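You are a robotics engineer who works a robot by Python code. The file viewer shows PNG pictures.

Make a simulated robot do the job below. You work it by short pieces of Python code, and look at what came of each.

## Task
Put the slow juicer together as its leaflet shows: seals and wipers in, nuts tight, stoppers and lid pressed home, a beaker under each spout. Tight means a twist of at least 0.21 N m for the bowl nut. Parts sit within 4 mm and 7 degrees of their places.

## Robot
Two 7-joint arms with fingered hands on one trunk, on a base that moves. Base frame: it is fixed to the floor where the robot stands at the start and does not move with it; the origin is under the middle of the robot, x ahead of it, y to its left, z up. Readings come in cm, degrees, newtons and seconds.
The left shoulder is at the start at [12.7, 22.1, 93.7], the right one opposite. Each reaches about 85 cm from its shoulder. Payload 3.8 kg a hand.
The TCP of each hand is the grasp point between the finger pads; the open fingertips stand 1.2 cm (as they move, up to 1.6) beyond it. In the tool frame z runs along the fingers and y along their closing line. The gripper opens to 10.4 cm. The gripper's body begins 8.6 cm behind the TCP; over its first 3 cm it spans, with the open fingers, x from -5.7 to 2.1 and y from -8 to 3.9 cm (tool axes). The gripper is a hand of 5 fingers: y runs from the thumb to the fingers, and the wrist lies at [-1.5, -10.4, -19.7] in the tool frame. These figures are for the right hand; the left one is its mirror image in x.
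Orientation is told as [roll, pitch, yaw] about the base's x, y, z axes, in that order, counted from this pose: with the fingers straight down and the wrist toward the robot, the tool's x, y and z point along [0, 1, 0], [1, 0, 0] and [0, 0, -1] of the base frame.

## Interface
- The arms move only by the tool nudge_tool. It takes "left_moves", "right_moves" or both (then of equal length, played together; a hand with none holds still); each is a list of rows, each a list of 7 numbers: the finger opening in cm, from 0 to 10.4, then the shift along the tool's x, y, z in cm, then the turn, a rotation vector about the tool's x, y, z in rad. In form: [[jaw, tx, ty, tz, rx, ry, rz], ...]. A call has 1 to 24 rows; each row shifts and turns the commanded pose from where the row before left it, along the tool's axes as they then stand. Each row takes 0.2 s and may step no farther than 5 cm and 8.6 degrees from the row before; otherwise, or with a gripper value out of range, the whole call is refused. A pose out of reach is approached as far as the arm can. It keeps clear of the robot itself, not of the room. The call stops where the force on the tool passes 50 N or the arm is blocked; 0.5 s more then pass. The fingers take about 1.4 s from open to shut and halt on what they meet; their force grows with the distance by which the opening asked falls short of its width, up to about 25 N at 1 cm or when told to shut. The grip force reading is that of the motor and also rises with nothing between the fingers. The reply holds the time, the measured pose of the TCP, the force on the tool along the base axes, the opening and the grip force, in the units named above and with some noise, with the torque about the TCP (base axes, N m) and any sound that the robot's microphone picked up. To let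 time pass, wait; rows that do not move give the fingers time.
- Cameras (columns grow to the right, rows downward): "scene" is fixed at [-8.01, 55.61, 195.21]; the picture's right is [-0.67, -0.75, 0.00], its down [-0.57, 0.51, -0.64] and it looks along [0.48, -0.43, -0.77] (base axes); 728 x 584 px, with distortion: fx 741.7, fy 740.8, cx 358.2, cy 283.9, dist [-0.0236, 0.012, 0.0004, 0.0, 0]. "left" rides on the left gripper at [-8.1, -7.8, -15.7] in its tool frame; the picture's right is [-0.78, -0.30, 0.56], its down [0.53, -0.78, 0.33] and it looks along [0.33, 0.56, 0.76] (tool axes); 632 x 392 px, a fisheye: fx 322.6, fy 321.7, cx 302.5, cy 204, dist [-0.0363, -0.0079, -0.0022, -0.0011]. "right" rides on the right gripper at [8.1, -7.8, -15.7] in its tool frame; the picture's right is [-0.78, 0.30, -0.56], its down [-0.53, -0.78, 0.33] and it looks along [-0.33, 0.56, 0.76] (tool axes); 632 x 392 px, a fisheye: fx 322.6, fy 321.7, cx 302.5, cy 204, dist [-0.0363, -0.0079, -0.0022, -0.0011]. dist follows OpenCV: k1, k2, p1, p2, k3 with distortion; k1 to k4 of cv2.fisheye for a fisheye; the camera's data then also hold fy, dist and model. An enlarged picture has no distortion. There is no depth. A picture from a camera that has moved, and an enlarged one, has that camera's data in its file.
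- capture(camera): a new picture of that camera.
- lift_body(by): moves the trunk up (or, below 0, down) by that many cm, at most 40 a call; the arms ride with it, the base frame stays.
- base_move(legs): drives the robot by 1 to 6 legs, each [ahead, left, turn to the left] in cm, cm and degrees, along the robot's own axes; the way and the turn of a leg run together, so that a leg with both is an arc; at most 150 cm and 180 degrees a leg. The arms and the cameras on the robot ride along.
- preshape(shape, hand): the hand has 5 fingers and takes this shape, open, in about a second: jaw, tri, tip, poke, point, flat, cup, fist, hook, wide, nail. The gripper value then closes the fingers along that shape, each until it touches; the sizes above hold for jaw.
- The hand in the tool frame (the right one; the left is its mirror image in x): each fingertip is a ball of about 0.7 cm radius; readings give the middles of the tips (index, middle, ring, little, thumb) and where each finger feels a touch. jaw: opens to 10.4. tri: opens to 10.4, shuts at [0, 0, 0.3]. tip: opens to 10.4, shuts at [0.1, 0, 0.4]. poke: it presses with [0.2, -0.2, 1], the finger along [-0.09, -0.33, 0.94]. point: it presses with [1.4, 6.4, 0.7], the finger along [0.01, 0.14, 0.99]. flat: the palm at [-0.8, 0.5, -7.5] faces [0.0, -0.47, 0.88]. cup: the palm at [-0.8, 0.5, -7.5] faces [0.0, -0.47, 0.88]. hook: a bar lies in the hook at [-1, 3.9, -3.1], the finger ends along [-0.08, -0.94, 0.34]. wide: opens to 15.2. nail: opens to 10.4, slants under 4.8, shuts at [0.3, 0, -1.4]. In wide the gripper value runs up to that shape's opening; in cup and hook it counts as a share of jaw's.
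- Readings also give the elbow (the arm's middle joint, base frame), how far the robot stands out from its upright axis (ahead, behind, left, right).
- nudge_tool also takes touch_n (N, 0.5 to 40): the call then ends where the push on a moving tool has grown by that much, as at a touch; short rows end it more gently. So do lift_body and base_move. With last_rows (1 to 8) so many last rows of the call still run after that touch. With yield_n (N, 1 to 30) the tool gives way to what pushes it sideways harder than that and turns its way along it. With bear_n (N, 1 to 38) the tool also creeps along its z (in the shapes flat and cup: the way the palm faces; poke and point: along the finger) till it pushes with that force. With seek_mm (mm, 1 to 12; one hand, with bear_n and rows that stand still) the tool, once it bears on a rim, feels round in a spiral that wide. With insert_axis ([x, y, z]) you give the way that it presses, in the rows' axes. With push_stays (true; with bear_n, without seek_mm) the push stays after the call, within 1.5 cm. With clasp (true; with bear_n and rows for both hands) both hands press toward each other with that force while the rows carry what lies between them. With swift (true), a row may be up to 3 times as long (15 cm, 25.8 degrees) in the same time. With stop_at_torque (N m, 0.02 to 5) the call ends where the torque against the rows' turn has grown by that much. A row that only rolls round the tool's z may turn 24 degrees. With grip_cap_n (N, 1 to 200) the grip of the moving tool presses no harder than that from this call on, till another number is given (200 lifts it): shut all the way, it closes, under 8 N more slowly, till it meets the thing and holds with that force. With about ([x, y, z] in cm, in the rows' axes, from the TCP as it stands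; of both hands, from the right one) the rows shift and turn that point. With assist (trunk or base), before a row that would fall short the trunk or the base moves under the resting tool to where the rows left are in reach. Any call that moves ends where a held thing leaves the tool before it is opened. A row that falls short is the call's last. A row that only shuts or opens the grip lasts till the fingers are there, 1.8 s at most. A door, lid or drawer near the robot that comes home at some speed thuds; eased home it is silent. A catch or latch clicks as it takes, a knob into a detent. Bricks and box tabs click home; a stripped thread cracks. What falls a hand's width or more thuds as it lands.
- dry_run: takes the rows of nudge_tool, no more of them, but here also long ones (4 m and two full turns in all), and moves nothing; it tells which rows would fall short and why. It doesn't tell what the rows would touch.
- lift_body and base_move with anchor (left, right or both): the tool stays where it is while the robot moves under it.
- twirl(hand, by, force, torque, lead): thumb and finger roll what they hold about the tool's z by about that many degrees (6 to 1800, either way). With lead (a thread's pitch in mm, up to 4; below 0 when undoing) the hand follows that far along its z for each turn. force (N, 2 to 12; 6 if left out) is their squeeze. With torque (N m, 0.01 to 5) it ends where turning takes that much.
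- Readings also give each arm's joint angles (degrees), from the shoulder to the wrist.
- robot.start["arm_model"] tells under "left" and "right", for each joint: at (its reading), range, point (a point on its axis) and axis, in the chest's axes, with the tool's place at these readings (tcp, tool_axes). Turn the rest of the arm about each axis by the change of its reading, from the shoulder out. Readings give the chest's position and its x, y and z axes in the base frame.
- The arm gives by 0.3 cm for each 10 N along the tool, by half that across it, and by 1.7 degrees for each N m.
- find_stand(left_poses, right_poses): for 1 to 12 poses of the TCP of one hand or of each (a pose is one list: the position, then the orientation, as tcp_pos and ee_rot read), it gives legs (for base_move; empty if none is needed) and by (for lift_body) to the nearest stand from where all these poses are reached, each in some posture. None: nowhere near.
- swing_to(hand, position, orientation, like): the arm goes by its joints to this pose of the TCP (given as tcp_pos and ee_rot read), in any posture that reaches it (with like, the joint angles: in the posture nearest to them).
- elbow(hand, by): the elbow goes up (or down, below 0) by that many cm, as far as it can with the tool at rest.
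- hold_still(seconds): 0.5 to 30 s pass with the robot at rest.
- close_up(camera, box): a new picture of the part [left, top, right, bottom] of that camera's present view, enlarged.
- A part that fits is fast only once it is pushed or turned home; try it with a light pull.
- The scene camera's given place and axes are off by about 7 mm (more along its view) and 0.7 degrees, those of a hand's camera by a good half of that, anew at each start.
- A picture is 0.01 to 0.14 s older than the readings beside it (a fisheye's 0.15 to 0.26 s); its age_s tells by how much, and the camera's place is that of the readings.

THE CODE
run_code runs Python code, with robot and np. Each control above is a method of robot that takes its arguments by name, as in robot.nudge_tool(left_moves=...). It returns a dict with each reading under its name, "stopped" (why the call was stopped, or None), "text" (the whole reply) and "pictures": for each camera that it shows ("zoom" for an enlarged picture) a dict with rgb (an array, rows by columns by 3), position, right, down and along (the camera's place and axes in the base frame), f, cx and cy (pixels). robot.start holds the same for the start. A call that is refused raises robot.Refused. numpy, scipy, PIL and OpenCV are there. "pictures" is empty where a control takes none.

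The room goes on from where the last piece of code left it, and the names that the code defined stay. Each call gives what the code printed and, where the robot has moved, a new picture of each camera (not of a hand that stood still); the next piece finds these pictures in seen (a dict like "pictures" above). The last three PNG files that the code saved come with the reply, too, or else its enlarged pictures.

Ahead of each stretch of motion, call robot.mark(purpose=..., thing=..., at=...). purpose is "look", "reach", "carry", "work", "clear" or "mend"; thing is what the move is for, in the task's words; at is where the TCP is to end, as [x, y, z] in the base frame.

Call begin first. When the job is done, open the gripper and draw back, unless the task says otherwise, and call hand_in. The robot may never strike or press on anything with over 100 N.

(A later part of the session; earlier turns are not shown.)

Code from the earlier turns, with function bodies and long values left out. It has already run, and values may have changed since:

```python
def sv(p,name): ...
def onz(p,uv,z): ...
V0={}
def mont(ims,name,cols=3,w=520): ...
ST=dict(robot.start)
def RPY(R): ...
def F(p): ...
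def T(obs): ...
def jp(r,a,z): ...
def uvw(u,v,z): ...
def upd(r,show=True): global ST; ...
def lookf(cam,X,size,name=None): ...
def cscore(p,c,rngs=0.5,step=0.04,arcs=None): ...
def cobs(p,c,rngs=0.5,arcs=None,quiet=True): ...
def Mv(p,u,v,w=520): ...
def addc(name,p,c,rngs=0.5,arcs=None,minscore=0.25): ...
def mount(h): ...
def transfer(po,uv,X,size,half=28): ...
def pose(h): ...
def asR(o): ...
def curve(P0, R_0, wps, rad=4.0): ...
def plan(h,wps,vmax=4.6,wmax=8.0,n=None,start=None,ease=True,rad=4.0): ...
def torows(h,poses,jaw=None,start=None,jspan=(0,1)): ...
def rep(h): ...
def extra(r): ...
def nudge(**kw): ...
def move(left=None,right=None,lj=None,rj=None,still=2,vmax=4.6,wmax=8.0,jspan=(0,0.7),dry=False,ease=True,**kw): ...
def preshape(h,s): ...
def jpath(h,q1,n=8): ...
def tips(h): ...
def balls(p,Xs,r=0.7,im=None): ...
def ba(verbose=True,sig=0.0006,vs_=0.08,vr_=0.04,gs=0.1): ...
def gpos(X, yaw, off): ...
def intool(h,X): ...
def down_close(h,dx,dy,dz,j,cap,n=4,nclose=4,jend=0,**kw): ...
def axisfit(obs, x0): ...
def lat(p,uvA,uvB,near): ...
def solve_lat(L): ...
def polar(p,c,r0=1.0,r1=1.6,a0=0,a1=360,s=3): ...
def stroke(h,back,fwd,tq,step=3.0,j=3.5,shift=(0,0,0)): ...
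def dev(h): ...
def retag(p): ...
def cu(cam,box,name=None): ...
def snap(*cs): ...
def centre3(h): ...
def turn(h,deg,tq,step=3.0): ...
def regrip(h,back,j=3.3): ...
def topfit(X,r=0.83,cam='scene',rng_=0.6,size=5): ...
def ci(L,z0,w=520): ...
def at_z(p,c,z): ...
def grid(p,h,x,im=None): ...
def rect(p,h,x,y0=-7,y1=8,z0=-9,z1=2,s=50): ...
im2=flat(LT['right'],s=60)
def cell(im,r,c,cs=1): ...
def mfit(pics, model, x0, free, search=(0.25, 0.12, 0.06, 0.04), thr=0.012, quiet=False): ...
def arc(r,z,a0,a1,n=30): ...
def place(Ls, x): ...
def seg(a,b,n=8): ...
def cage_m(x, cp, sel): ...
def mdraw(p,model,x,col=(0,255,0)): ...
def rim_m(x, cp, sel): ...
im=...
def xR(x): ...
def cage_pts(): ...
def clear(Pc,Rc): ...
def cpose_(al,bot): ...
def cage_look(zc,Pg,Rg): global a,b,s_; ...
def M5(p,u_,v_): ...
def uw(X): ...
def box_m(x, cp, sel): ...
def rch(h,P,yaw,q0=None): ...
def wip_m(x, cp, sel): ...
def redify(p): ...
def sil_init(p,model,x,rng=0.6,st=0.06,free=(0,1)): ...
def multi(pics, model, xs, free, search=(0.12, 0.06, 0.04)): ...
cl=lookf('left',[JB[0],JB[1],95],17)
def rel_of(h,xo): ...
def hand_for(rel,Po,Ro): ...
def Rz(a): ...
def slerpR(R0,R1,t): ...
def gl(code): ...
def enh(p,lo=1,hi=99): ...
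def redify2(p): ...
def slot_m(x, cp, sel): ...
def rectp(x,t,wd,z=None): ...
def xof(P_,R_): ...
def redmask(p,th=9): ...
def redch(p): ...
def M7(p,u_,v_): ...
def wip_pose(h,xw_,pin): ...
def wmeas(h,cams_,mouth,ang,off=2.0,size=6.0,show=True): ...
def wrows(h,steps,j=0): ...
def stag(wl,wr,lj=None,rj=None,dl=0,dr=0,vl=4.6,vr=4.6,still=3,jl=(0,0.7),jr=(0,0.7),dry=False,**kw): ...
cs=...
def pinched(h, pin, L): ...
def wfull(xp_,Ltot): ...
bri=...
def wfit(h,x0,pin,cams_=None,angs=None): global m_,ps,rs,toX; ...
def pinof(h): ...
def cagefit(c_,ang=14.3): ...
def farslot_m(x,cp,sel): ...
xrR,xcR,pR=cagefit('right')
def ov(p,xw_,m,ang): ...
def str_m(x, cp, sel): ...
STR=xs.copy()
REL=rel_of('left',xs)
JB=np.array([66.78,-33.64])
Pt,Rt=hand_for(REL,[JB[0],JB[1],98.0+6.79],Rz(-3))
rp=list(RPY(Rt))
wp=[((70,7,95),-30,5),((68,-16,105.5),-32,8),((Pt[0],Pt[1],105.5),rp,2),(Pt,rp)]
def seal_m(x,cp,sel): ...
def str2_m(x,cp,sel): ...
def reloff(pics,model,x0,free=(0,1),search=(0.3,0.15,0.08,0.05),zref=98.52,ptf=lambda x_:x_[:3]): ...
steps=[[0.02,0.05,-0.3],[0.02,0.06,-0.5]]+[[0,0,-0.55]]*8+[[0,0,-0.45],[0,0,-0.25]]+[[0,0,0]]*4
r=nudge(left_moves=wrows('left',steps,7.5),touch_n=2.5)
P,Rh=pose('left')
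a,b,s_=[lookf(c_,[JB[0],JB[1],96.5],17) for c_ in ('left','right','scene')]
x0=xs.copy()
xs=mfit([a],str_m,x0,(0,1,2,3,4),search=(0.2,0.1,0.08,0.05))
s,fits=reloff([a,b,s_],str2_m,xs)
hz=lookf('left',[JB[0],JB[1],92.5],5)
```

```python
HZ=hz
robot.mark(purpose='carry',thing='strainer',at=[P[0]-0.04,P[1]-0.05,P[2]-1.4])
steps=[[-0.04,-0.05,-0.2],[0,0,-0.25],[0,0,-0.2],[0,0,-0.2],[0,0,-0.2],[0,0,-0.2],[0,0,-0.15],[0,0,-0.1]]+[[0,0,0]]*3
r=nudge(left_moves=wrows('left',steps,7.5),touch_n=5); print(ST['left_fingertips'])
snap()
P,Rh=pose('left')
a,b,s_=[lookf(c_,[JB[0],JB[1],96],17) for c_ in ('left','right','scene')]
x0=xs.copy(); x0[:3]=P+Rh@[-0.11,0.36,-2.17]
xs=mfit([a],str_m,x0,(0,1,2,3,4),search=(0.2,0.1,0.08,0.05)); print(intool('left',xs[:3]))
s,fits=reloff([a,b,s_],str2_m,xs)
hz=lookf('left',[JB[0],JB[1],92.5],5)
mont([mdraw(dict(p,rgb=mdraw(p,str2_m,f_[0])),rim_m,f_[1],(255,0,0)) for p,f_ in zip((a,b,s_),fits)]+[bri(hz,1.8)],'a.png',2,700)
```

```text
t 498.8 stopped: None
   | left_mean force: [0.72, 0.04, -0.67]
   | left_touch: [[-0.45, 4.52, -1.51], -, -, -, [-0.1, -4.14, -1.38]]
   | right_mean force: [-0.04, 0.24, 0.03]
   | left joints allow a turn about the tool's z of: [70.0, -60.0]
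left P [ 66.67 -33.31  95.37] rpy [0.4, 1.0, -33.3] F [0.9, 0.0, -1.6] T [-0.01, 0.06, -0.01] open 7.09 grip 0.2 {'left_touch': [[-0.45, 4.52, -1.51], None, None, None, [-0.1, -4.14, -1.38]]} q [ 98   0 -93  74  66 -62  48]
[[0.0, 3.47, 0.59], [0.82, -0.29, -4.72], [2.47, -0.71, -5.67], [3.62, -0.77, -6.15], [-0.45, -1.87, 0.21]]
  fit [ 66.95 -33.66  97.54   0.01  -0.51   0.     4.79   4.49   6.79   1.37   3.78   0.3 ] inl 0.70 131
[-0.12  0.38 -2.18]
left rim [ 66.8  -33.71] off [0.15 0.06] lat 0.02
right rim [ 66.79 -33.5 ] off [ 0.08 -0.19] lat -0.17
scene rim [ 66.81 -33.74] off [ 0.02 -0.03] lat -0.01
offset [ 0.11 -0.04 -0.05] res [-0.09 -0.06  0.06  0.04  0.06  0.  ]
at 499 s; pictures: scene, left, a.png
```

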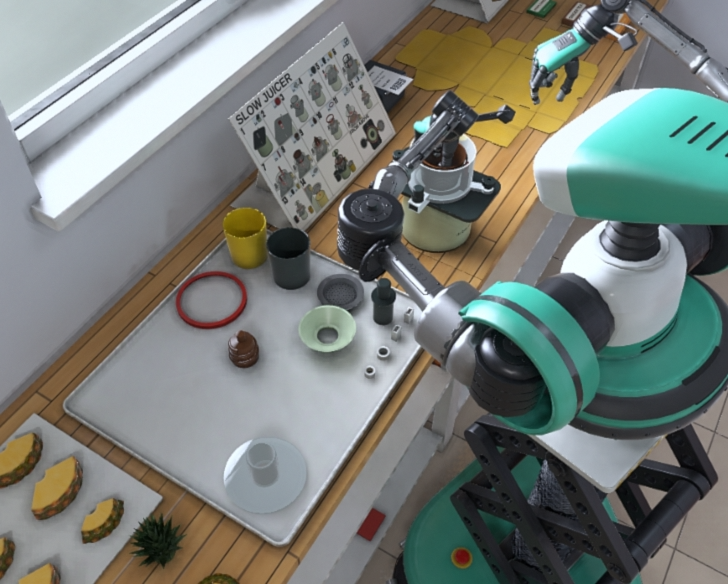

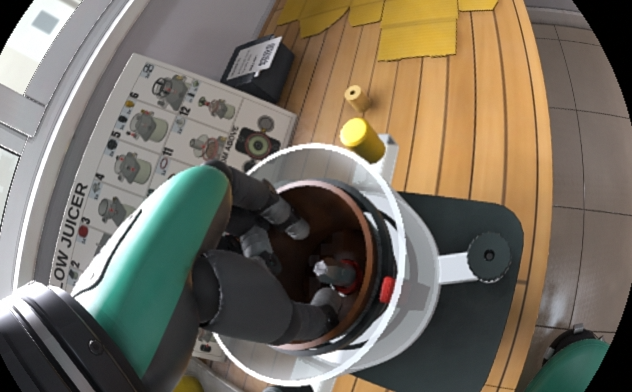

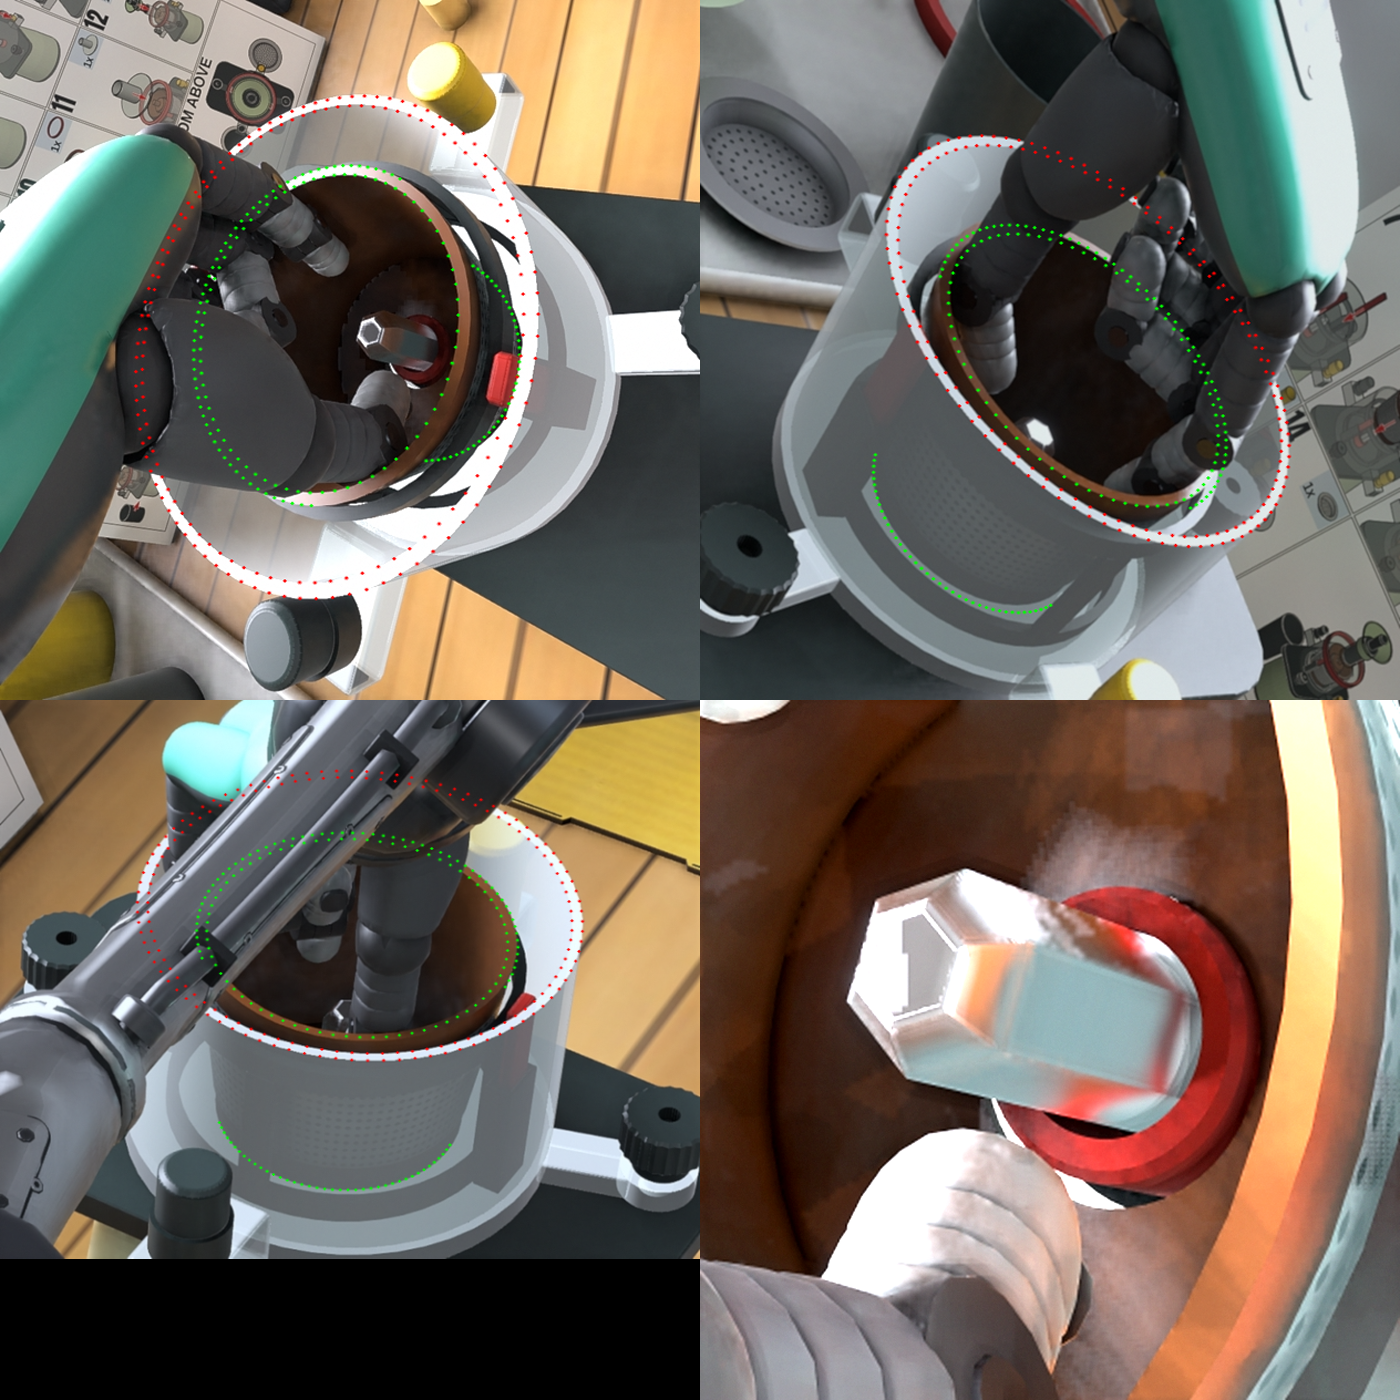

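```python
robot.mark(purpose='clear',thing='strainer',at=[66.7,-33.3,102])
r=nudge(left_moves=[[3.1,0,0,0,0,0,0]]*3); print(ST['left_fingertips'])
if any(ST.get('left_touch') or []) or r['stopped']:
    r=nudge(left_moves=[[3.1,0,0,0,0,0,0]]*2); print(ST['left_fingertips'])
snap('left')
sv(lookf('left',[JB[0],JB[1],96],13)['rgb'],'a.png')
```

```text
t 500.0 stopped: None
   | left_mean force: [0.0, 0.12, 0.15]
   | right_mean force: [-0.09, -0.07, 0.22]
   | left joints allow a turn about the tool's z of: [70.0, -60.0]
left P [ 66.66 -33.35  95.42] rpy [0.5, 0.9, -33.3] F [-1.0, -0.2, 0.8] T [0.02, 0.02, -0.02] open 2.89 grip 0.1 {} q [ 98   0 -93  74  65 -62  48]
[[-0.13, 1.8, 0.31], [0.9, -0.3, -4.81], [2.47, -0.71, -5.67], [3.57, -0.72, -6.37], [-0.01, -1.72, 0.24]]
at 500 s; pictures: scene, left, a.png
```

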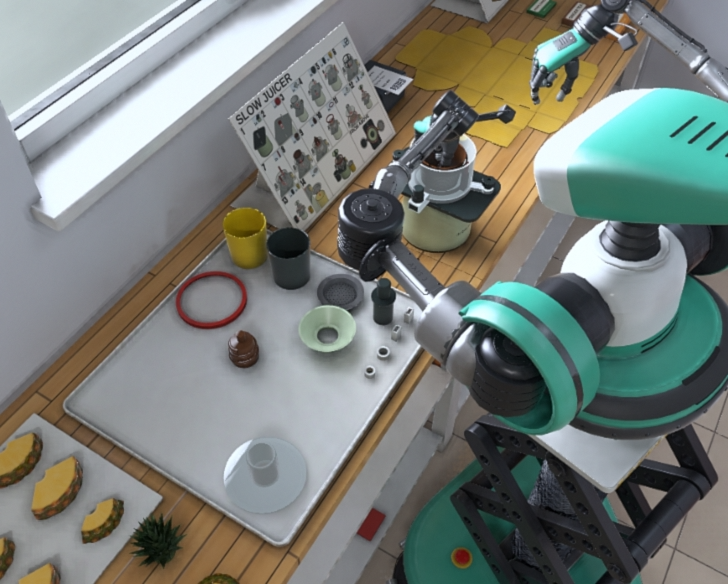

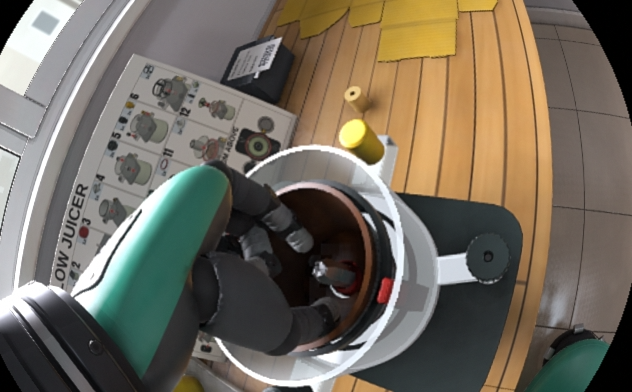

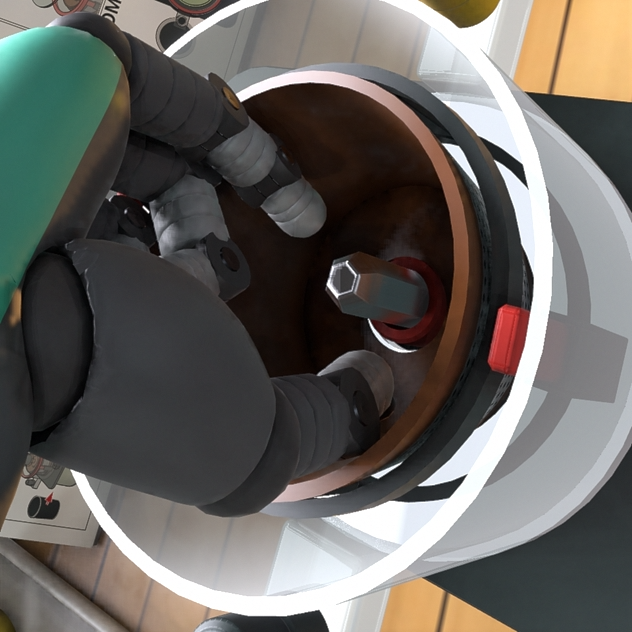

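```python
P,_=pose('left'); AU=np.array([66.9,18.2,83.9])
wp=[((P[0],P[1],103),-33,3),((67,-8,102),-28,8),((AU[0],AU[1],92),-20,3),((AU[0],AU[1],86.3),-20)]
r=move(left=wp,dry=True)
robot.mark(purpose='reach',thing='auger',at=[AU[0],AU[1],86.3])
r=move(left=wp,lj=2.9,still=4); print(ST['left_fingertips'])
snap()
a=lookf('left',AU-[0,0,2.5],11); b=lookf('right',[JB[0],JB[1],96],17); s_=lookf('scene',[JB[0],JB[1],95],17); s2=lookf('scene',AU-[0,0,2.5],12)
mont([a,s2,b,s_],'a.png',2,700)
```

```text
18 rows; every row is in reach
left fingertips at the last pose, as now bent (base frame): [[68.4, 17.6, 86.0], [66.7, 19.3, 91.1], [66.9, 20.9, 91.9], [67.1, 22.0, 92.6], [65.1, 18.9, 86.1]]
t 504.1 stopped: None
   | left_mean force: [0.36, 0.01, 0.04]
   | right_mean force: [-0.13, 0.22, 0.02]
   | left joints allow a turn about the tool's z of: [160.0, -170.0]
left P [66.7 18.4 86.3] rpy [-0.1, -0.1, -19.7] F [0.6, -0.3, -0.1] T [0.0, 0.0, -0.02] open 2.99 grip 0.0 {} q [ 87  76 -94 102  78 -39  10]
[[-0.06, 2.28, 0.38], [0.91, -0.22, -4.67], [2.49, -0.6, -5.45], [3.65, -0.87, -6.1], [-0.01, -2.34, 0.25]]
at 504 s; pictures: scene, left, a.png
```

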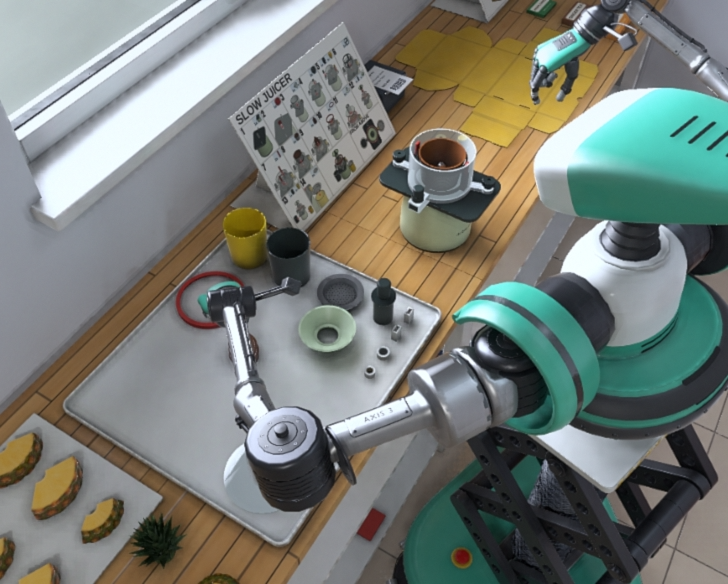

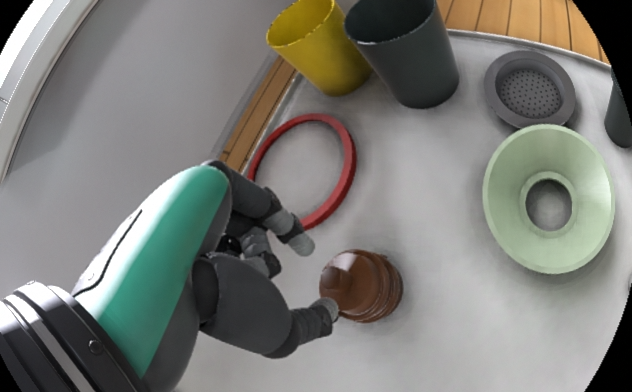

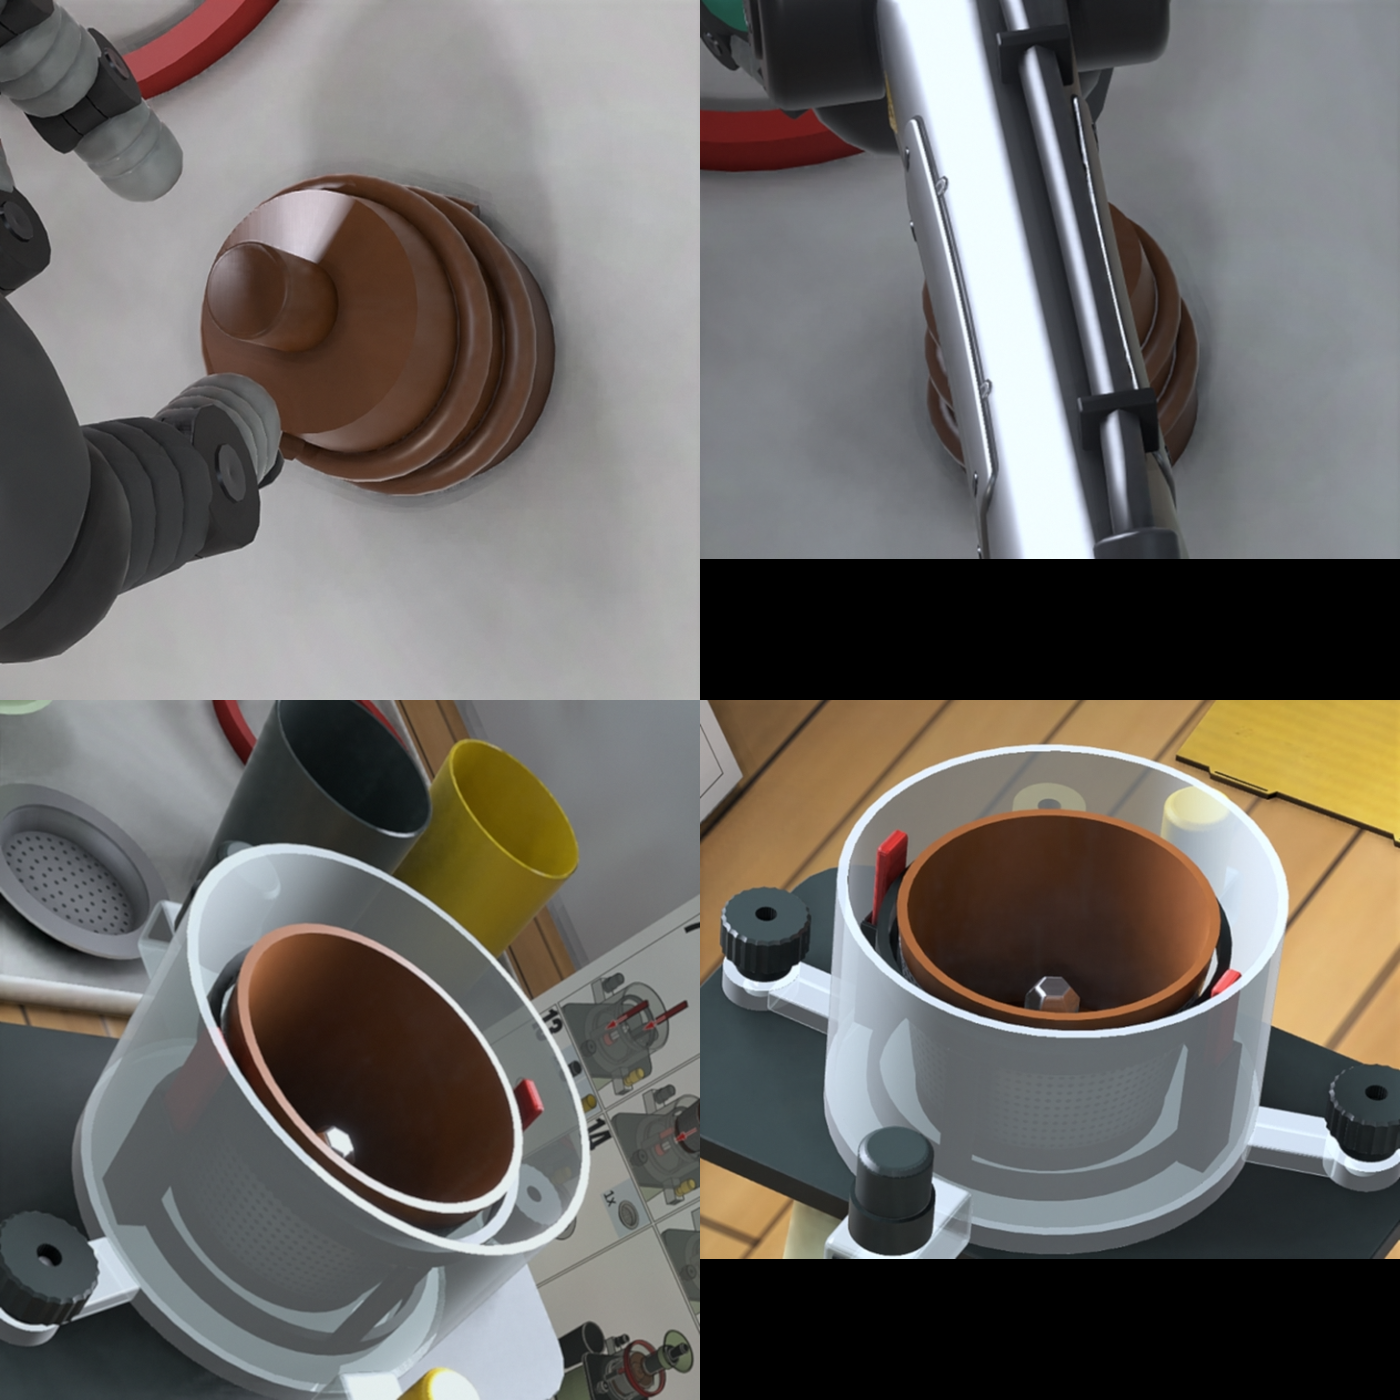

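```python
for p in (b,s_):
    xr=mfit([p],rim_m,[JB[0],JB[1],98.55,0,0,0,6.6,6.29],(0,1,2),search=(0.3,0.12,0.06,0.04),quiet=True)
    xo=mfit([p],rim_m,[xr[0],xr[1],xr[2]-0.9,0,0,0,4.79,4.49],(0,1,2,3,4),search=(0.2,0.12,0.06,0.04)); print(p['cam'],'strainer-rim',np.round(xo[:3]-xr[:3],2))
def aug_m(x,cp,sel):
    # x: knob top X,Y,Z,rx,ry,ang,Rk,hk,Rs,zs,Rb,H
    if sel is None: sel=np.degrees(np.arctan2(cp[1]-x[1],cp[0]-x[0]))-x[5]
    a_=sel; L=[arc(x[6],0,0,350,36),arc(x[6],-x[7],a_-80,a_+80,18),arc(x[8],-x[9],a_-120,a_+120,50),arc(x[10],-x[11],a_-35,a_+45,20)]
    for s_1 in (-88,88): c_=np.radians(a_+s_1); L.append(seg([x[6]*np.cos(c_),x[6]*np.sin(c_),-0.2],[x[6]*np.cos(c_),x[6]*np.sin(c_),-x[7]+0.1],8))
    return place(L,x),sel
x0=np.array([66.9,18.2,83.9,0,0,0,0.8,1.6,2.1,2.4,3.0,7.45])
f_=F(a)
print([np.round(onz(f_,M7(a,*q)[1],z),2) for q,z in [((247,292),83.9),((337,300),82.3),((418,310),81.5),((300,190),81.5),((335,435),81.5),((555,345),76.45)]])
xa=mfit([a],aug_m,x0,(0,1,6),search=(0.25,0.12,0.06))
xa=mfit([a],aug_m,xa,(0,1,6,7,8,9,10),search=(0.25,0.12,0.06,0.04))
sv(mdraw(a,aug_m,xa),'a.png')
print(type(V0), [k for k in V0] if isinstance(V0,dict) else len(V0))
S2=dict(ring=lookf('left',[82.5,15.1,77],20),yb=lookf('left',[87.5,1.9,81],16),db=lookf('left',[76.9,-1.2,80],15),fun=lookf('left',[59.15,3.9,79.5],11),sieve=lookf('left',[65.9,-5.2,77.5],11))
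```

```text
fit [ 67.01 -33.35  97.33   0.3   -0.09   0.     4.79   4.49] inl 0.79 179
right strainer-rim [ 0.2   0.39 -1.18]
  fit [ 67.43 -34.39  96.81   0.06   0.08   0.     4.79   4.49] inl 0.98 178
scene strainer-rim [ 0.65 -0.71 -1.77]
[array([66.89, 18.34, 83.9 ]), array([66.35, 17.69, 82.3 ]), array([65.51, 16.95, 81.5 ]), array([68.69, 16.98, 81.5 ]), array([65.14, 19.5 , 81.5 ]), array([65.  , 16.42, 76.45])]
  fit [67.05 18.38 83.9   0.    0.    0.    0.81  1.6   2.1   2.4   3.    7.45] inl 0.67 125
  fit [66.92 18.32 83.9   0.    0.    0.    0.8   1.76  2.1   2.03  2.69  7.45] inl 0.94 137
<class 'dict'> [('seal', 'scene'), ('seal', 'left'), ('seal', 'right'), ('bowl', 'scene'), ('bowl', 'left'), ('bowl', 'right'), ('nut1', 'scene'), ('nut1', 'left'), ('nut1', 'right'), ('nut2', 'scene'), ('nut2', 'left'), ('nut2', 'right'), ('ystop', 'scene'), ('ystop', 'left'), ('ystop', 'right'), ('dstop', 'scene'), ('dstop', 'left'), ('dstop', 'right'), ('cage', 'scene'), ('cage', 'left'), ('cage', 'right'), ('wip1', 'scene'), ('wip1', 'left'), ('wip1', 'right'), ('wip2', 'scene'), ('wip2', 'left'), ('wip2', 'right'), ('strainer', 'scene'), ('strainer', 'left'), ('strainer', 'right'), ('auger', 'scene'), ('auger', 'left'), ('auger', 'right'), ('ring', 'scene'), ('ring', 'left'), ('ring', 'right'), ('lid', 'scene'), ('lid', 'left'), ('lid', 'right'), ('funnel', 'scene'), ('funnel', 'left'), ('funnel', 'right'), ('pusher', 'scene'), ('pusher', 'left'), ('pusher', 'right'), ('ybeak', 'scene'), ('ybeak', 'left'), ('ybeak', 'right'), ('dbeak', 'scene'), ('dbeak', 'left'), ('dbeak', 'right'), ('sieve', 'scene'), ('sieve', 'left'), ('sieve', 'right'), ('base', 'scene'), ('base', 'left'), ('base', 'right')]
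at 504 s; pictures: a.png
```

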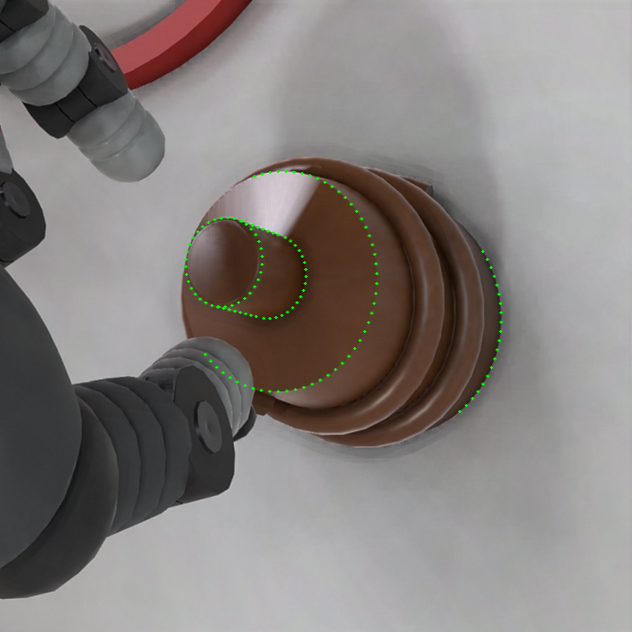

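```python
def az_at_r(p,uv,c,r,zs):
    f_=F(p); z=min(zs,key=lambda z:abs(np.hypot(*(onz(f_,uv,z)[:2]-c[:2]))-r)); X=onz(f_,uv,z); return round(z,2),round(np.degrees(np.arctan2(X[1]-c[1],X[0]-c[0])),1),np.hypot(*(X[:2]-c[:2])).round(2)
for z in (76.6,76.9,77.2): X=onz(F(a),(431,187),z); print('bottom end',z,np.degrees(np.arctan2(X[1]-xa[1],X[0]-xa[0])).round(1),np.hypot(*(X[:2]-xa[:2])).round(2))
for z in (80.7,81,81.3): X=onz(F(a),(256,412),z); print('top end',z,np.degrees(np.arctan2(X[1]-xa[1],X[0]-xa[0])).round(1),np.hypot(*(X[:2]-xa[:2])).round(2))
# hex vertices
vs_=[(922,932),(963,975),(948,1043),(893,1052),(858,1012),(870,945)]
Xh=np.array([onz(F(HZ),M7(HZ,u_,v_)[1],94.7) for u_,v_ in vs_]); c_=Xh.mean(0); print('hex',c_,np.degrees(np.arctan2(Xh[:,1]-c_[1],Xh[:,0]-c_[0])).round(0)%60)
H_,W_2=im2.shape[:2]
c9=im2[int(H_*0.40):int(H_*0.67),int(W_2*0.345):int(W_2*0.5)]; c9s=im[int(H_*0.39):int(H_*0.66),int(W_2*0.345):int(W_2*0.5)]
mont([c9,c9s,V0[('auger','scene')],V0[('auger','left')]],'a.png',2,700)
```

```text
bottom end 76.6 -70.0 3.06
bottom end 76.9 -72.4 3.05
bottom end 77.2 -74.8 3.04
top end 80.7 113.1 2.64
top end 81 116.5 2.59
top end 81.3 120.0 2.56
hex [ 66.78 -33.67  94.7 ] [48. 45. 43. 45. 48. 44.]
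Traceback (most recent call last):
  File "code171", line 10, in <module>
    mont([c9,c9s,V0[('auger','scene')],V0[('auger','left')]],'a.png',2,700)
    ~~~~^^^^^^^^^^^^^^^^^^^^^^^^^^^^^^^^^^^^^^^^^^^^^^^^^^^^^^^^^^^^^^^^^^^
  File "code9", line 24, in mont
    s=w/max(im.shape[:2]); t=cv2.resize(im,None,fx=s,fy=s,interpolation=cv2.INTER_AREA if s<1 else cv2.INTER_CUBIC)
      ~^~~~~~~~~~~~~~~~~~
ZeroDivisionError: division by zero
at 504 s; pictures: none, as the robot has not moved
```

```python
AUG=xa.copy()
tg=gpos([66.92,18.32,83.55],-20,[0.04,0.08,0])
robot.mark(purpose='reach',thing='auger',at=list(map(float,tg)))
ps_=plan('left',[((tg[0],tg[1],85),-20,0.5),(tg,-20)],vmax=0.9)
rows=torows('left',ps_,2.7)+[[2.7,0,0,0,0,0,0]]+[[0,0,0,0,0,0,0]]*4
r=nudge(left_moves=rows,grip_cap_n=18); print(ST['left_fingertips'])
snap('left')
a=lookf('left',AU-[0,0,2.5],11)
xa=mfit([a],aug_m,AUG,(0,1),search=(0.25,0.12,0.06,0.04)); print(intool('left',xa[:3]))
sv(mdraw(a,aug_m,xa),'a.png')
```

```text
t 507.5 stopped: None
   | left_mean force: [-0.01, -0.19, 0.02]
   | left_touch: [[-0.05, 0.69, 0.43], -, -, -, [0.14, -0.91, 0.27]]
   | right_mean force: [0.19, -0.05, 0.14]
   | left joints allow a turn about the tool's z of: [150.0, -170.0]
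left P [66.77 18.2  83.61] rpy [0.1, -0.2, -20.2] F [-0.2, -0.7, -0.5] T [-0.03, 0.02, -0.01] open 0.97 grip 18.0 {'left_touch': [[-0.05, 0.69, 0.43], None, None, None, [0.14, -0.91, 0.27]]} q [ 84  75 -95 100  77 -36  10]
[[-0.04, 0.99, 0.36], [0.91, -0.28, -5.73], [2.38, -0.67, -6.46], [3.6, -0.68, -6.91], [0.02, -1.39, 0.32]]
  fit [66.72 18.37 83.9   0.    0.    0.    0.8   1.76  2.1   2.03  2.69  7.45] inl 0.89 120
[ 0.14 -0.11 -0.29]
at 508 s; pictures: scene, left, a.png
```

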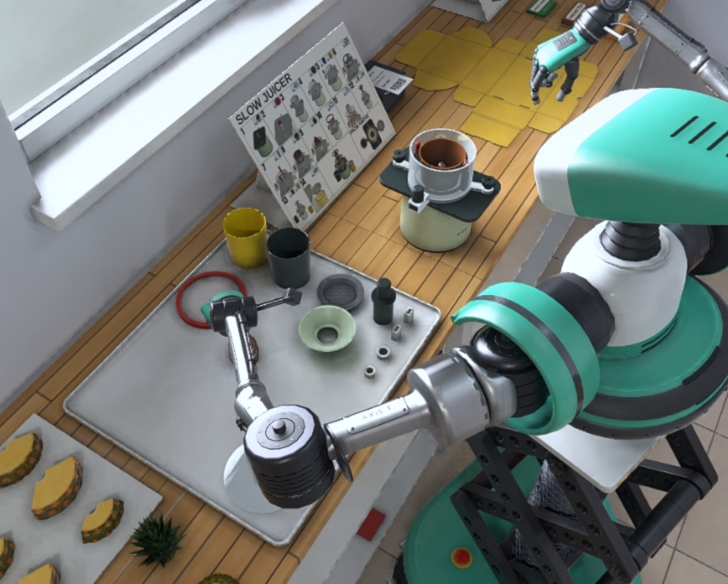

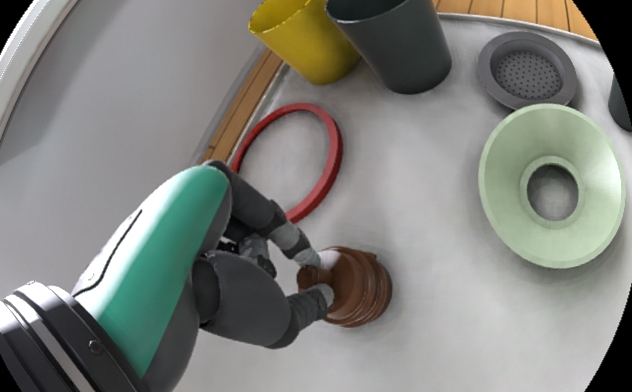

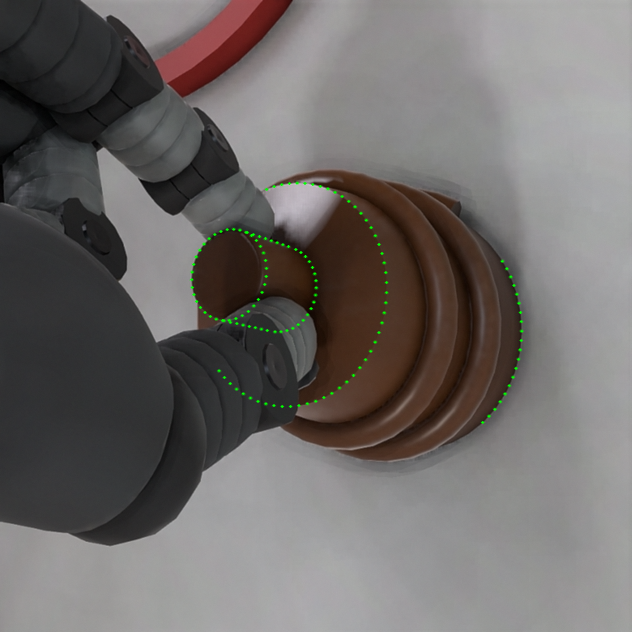

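```python
P,Rh=pose('left'); tg=gpos([JB[0]+0.02,JB[1],97.8+7.45],-23,[0.14,-0.11,-0.29])
wp=[((P[0],P[1]-1,94),-20,4),((67,-10,107.5),-22,9),((tg[0],tg[1],107.3),-23,2),(tg,-23)]
st_=(P+[0,0,1.2],Rh)
rows=[[0,0,0,-0.3,0,0,0],[0,0,0,-0.9,0,0,0]]+torows('left',plan('left',wp,4.0,start=st_),start=st_)
r=robot.dry_run(left_moves=rows); print(len(rows),r['text'][:50])
if 'every row is in reach' in r['text']:
    robot.mark(purpose='carry',thing='auger',at=list(map(float,tg)))
    r=nudge(left_moves=rows+[[0]*7]*(24-len(rows))); print(ST['left_fingertips'])
    snap(); P,Rh=pose('left')
    a,b,s_=[lookf(c_,[JB[0],JB[1],100],17) for c_ in ('left','right','scene')]
    x0=AUG.copy(); x0[:3]=P+Rh@[0.14,-0.11,-0.29]
    xa=mfit([a],aug_m,x0,(0,1,3,4),search=(0.25,0.12,0.06,0.04)); print(intool('left',xa[:3]))
    mont([mdraw(p,aug_m,xa) for p in (a,b,s_)],'a.png',3,620)
```

```text
20 every row is in reach
left fingertips at the last 
t 512.5 stopped: None
   | left_mean force: [0.23, 0.14, -1.77]
   | left_touch: [[-0.07, 0.66, 0.37], -, -, -, [-0.05, -0.87, 0.22]]
   | right_mean force: [0.08, 0.06, 0.05]
   | left joints allow a turn about the tool's z of: [80.0, -40.0]
left P [ 67.16 -33.76 104.82] rpy [0.0, 0.2, -22.7] F [0.0, -0.4, -1.9] T [0.02, 0.01, 0.02] open 0.96 grip 17.6 {'left_touch': [[-0.07, 0.66, 0.37], None, None, None, [-0.05, -0.87, 0.22]]} q [109  -4 -89  70  72 -72  55]
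[[-0.04, 0.99, 0.36], [0.96, -0.16, -5.93], [2.49, -0.44, -6.63], [3.75, -0.49, -6.96], [-0.1, -1.44, 0.21]]
  fit [ 67.21 -33.63 105.11   0.83   2.12   0.     0.8    1.76   2.1    2.03   2.69   7.45] inl 0.88 114
[ 0.14 -0.   -0.29]
at 513 s; pictures: scene, left, a.png
```

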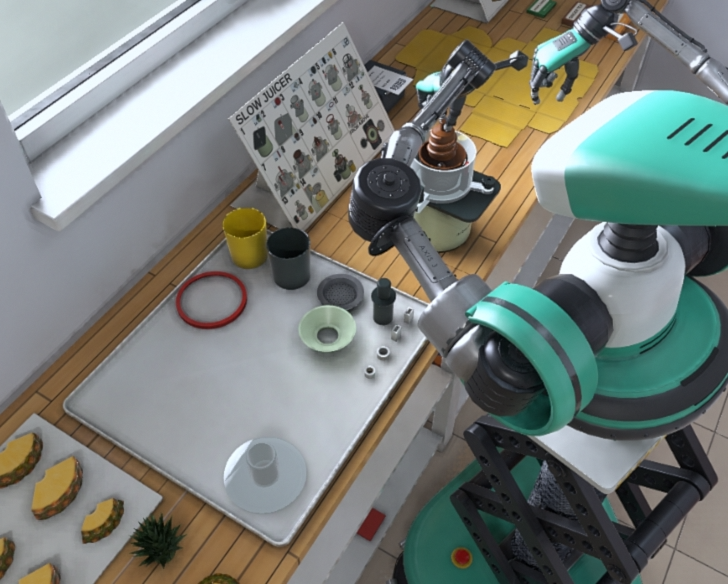

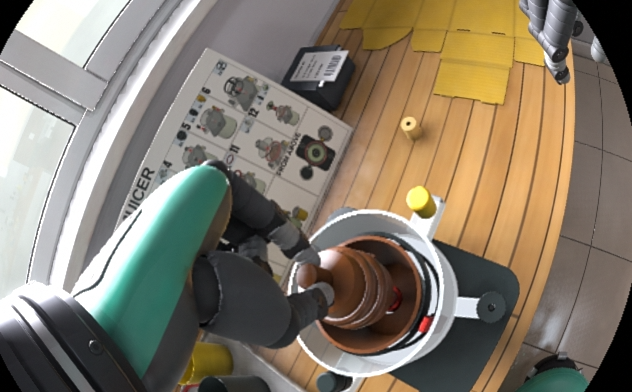

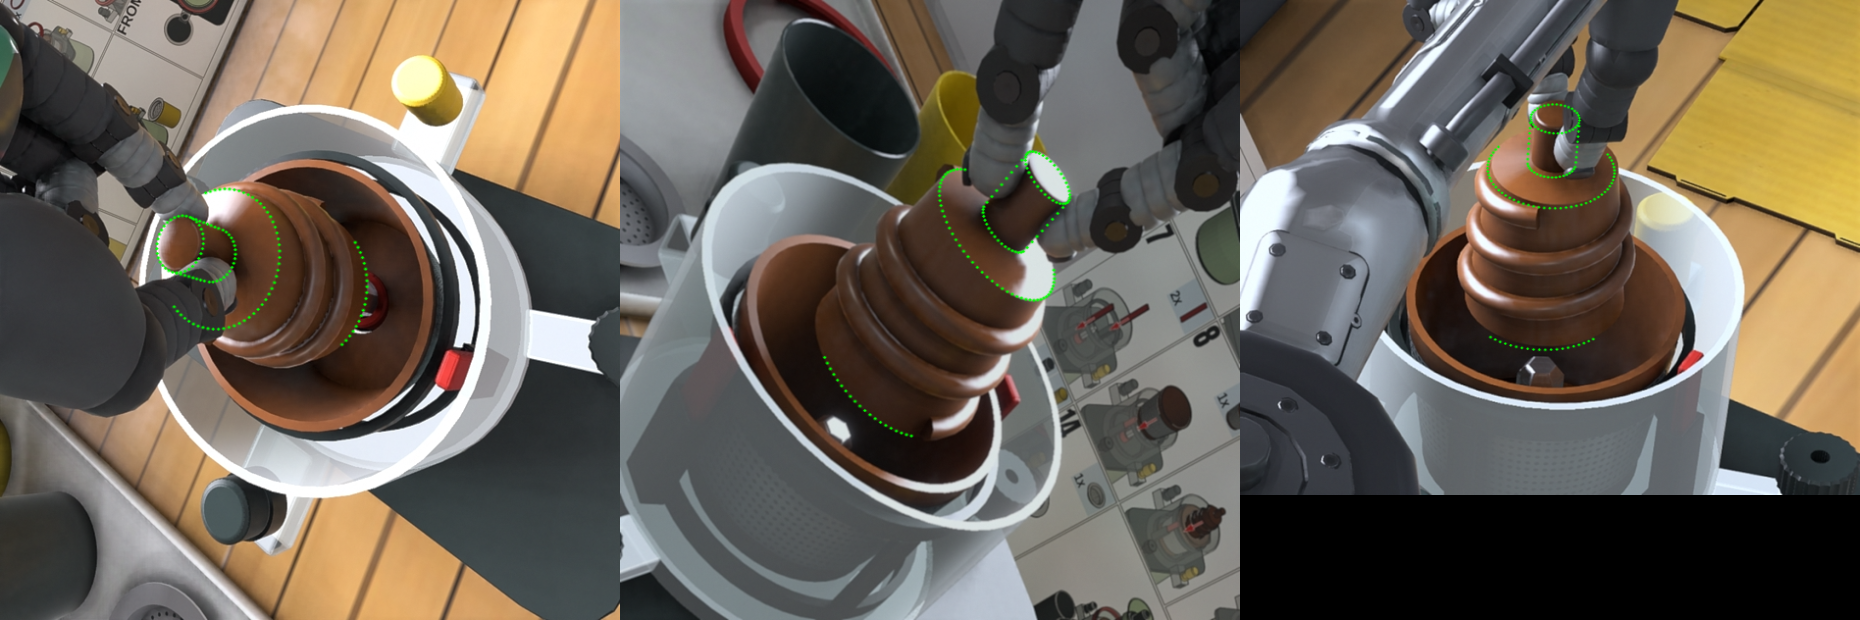

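```python
def aug2_m(x,cp,sel):
    if sel is None: sel=np.degrees(np.arctan2(cp[1]-x[1],cp[0]-x[0]))-x[5]
    a_=sel; L=[arc(x[6],0,0,350,36),arc(x[8],-x[9],a_-120,a_+120,50),arc(x[10],-x[11],a_-60,a_+45,40)]
    for s_1 in (-88,88): c_=np.radians(a_+s_1); L.append(seg([x[6]*np.cos(c_),x[6]*np.sin(c_),-0.2],[x[6]*np.cos(c_),x[6]*np.sin(c_),-x[7]+0.1],8))
    return place(L,x),sel
xs3=multi([a,b,s_],aug2_m,[xa.copy() for _ in range(3)],(3,4,9,10,11),search=(0.2,0.12,0.06,0.04))
foot=lambda x_:x_[:3]+xR(x_)@[0,0,-x_[11]]
s,fits=reloff([a,b,s_],aug2_m,xs3[0],search=(0.2,0.12,0.06,0.04),ptf=foot)
print('top',xs3[0][:3],'foot',foot(xs3[0]))
def M62(p,u_,v_): return Mv(p,u_,v_,620)
Xb,e=T([M62(a,322,203),M62(b,925,432)]); c_=foot(xs3[0]); print('bottom end',Xb-c_,np.degrees(np.arctan2(Xb[1]-c_[1],Xb[0]-c_[0])),e)
f_=F(s_); 
for z in (-3.2,-2.9): X=onz(f_,M62(s_,1538,217)[1],xs3[2][2]+z); c2=xs3[2][:3]+xR(xs3[2])@[0,0,z]; print('top end',np.degrees(np.arctan2(X[1]-c2[1],X[0]-c2[0])),np.hypot(*(X[:2]-c2[:2])))
mont([mdraw(p,aug2_m,x_) for p,x_ in zip((a,b,s_),xs3)],'a.png',3,620)
```

```text
fit [ 67.21 -33.63 105.11   0.81   2.07   0.     0.8    1.76   2.1    2.05   2.7    7.47  67.22 -33.63  67.19 -33.62  67.27 -33.88] inl 0.86 373
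left rim [ 66.82 -33.55] off [0.12 0.03] lat -0.03
right rim [ 66.75 -33.63] off [0.17 0.11] lat -0.08
scene rim [ 66.82 -33.75] off [ 0.18 -0.03] lat 0.12
offset [0.12 0.03 0.06] res [-0.    0.01 -0.   -0.   -0.01 -0.01]
top [ 67.22 -33.63 105.11] foot [ 66.95 -33.52  97.64]
bottom end [ 0.72 -2.88  0.48] -76.03531782178449 [0.11 0.11]
top end 113.42965743631329 1.3299813607781428
top end 117.3503558223918 1.698035857090492
at 513 s; pictures: a.png
```

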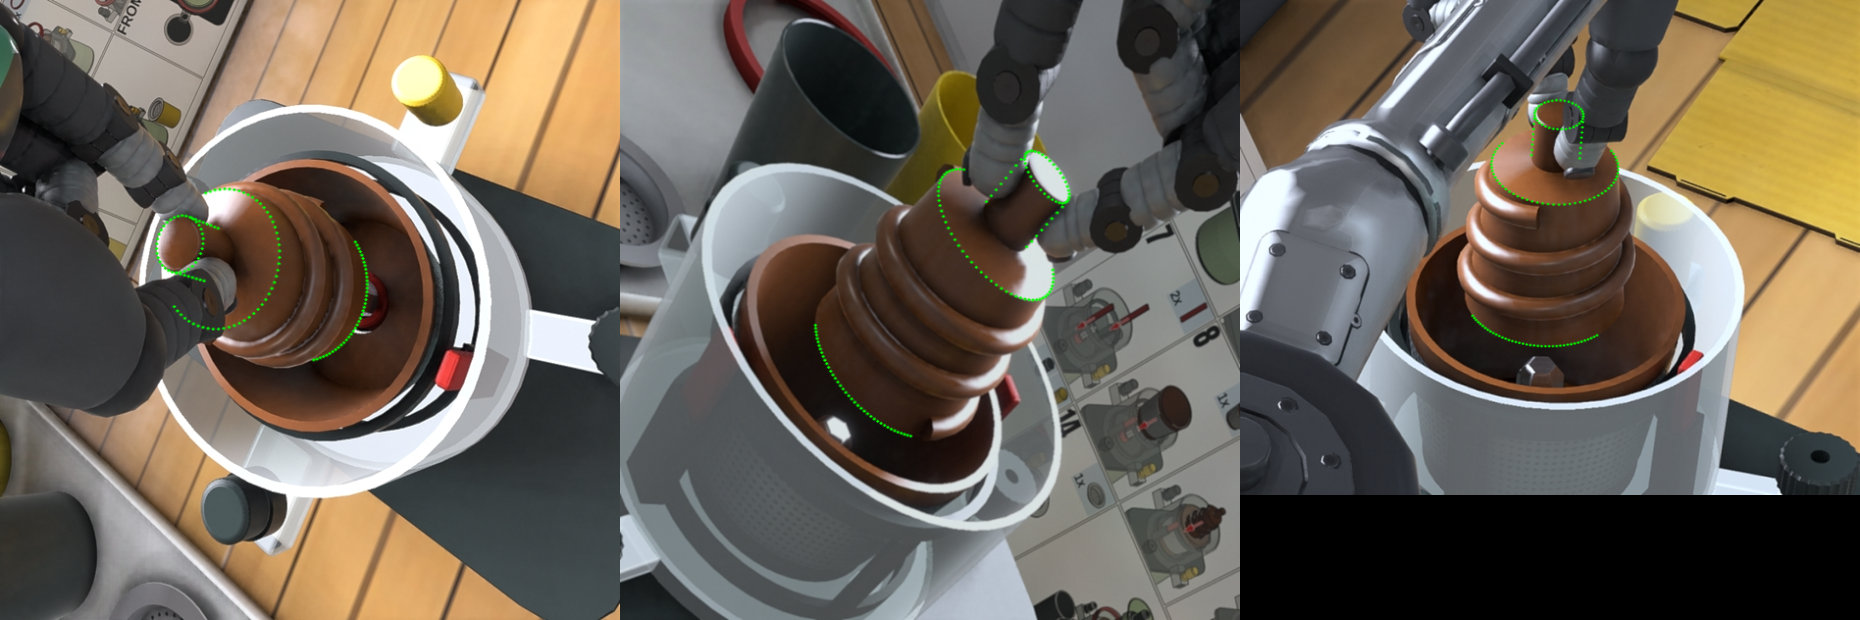

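```python
x_=xs3[0]; xf=np.r_[foot(x_),x_[3:6]]; REL=rel_of('left',xf); tgt=xf[:2]-[0.13,0.04]; poses=[]
zs=[97.4,97.0,96.5,96.0,95.5,95.1,94.75,94.45,94.15,93.8,93.4,92.95,92.5,92.1,91.75,91.5,91.3,91.1,90.95]
for i,z in enumerate(zs):
    t=min(1,(i+1)/3); poses.append(hand_for(REL,np.r_[xf[:2]+(tgt-xf[:2])*t,z],slerpR(xR(xf),np.eye(3),t)))
robot.mark(purpose='carry',thing='auger',at=list(map(float,poses[-1][0])))
r=nudge(left_moves=torows('left',poses)+[[0]*7]*3,touch_n=4.5); print(ST['left_fingertips'])
snap(); P,Rh=pose('left')
a,b,s_=[lookf(c_,[JB[0],JB[1],97],15) for c_ in ('left','right','scene')]
Rg=Rh@REL[1].T; Pg=P-Rg@REL[0]; print('foot',Pg)
x0=x_.copy(); x0[:6]=xof(Pg+Rg@[0,0,7.47],Rg)
xa=mfit([a],aug_m,x0,(0,1,2),search=(0.2,0.12,0.06,0.04)); print(intool('left',xa[:3]))
mont([mdraw(p,aug_m,xa) for p in (a,b,s_)],'a.png',3,620)
```

```text
t 517.0 stopped: stopped in row 20 (left hand): the force on the tool changed by as much as was asked; the commanded pose now lies on the row's line, as far along as the tool got
   | left_touch: [[-0.07, 0.67, 0.4], -, -, -, [-0.04, -0.86, 0.18]]
   | left joints allow a turn about the tool's z of: [90.0, -50.0]
   | stopped in row 20 (left hand): the force on the tool changed by as much as was asked; the commanded pose now lies on the row's line, as far along as the tool got
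left P [ 66.8  -33.82  98.43] rpy [0.3, -1.9, -22.8] F [0.6, -0.6, -1.0] T [-0.05, -0.05, -0.01] open 0.97 grip 18.1 {'left_touch': [[-0.07, 0.67, 0.4], None, None, None, [-0.04, -0.86, 0.18]]} q [104  -2 -94  76  64 -66  63]
[[-0.04, 0.99, 0.36], [0.96, -0.16, -5.93], [2.49, -0.44, -6.63], [3.75, -0.49, -6.96], [-0.1, -1.44, 0.21]]
foot [ 66.85 -33.65  91.25]
  fit [ 66.8  -33.66  98.82   0.27   0.01  -0.09   0.8    1.76   2.1    2.05   2.7    7.47] inl 0.77 111
[ 0.15 -0.05 -0.4 ]
at 517 s; pictures: scene, left, a.png
```

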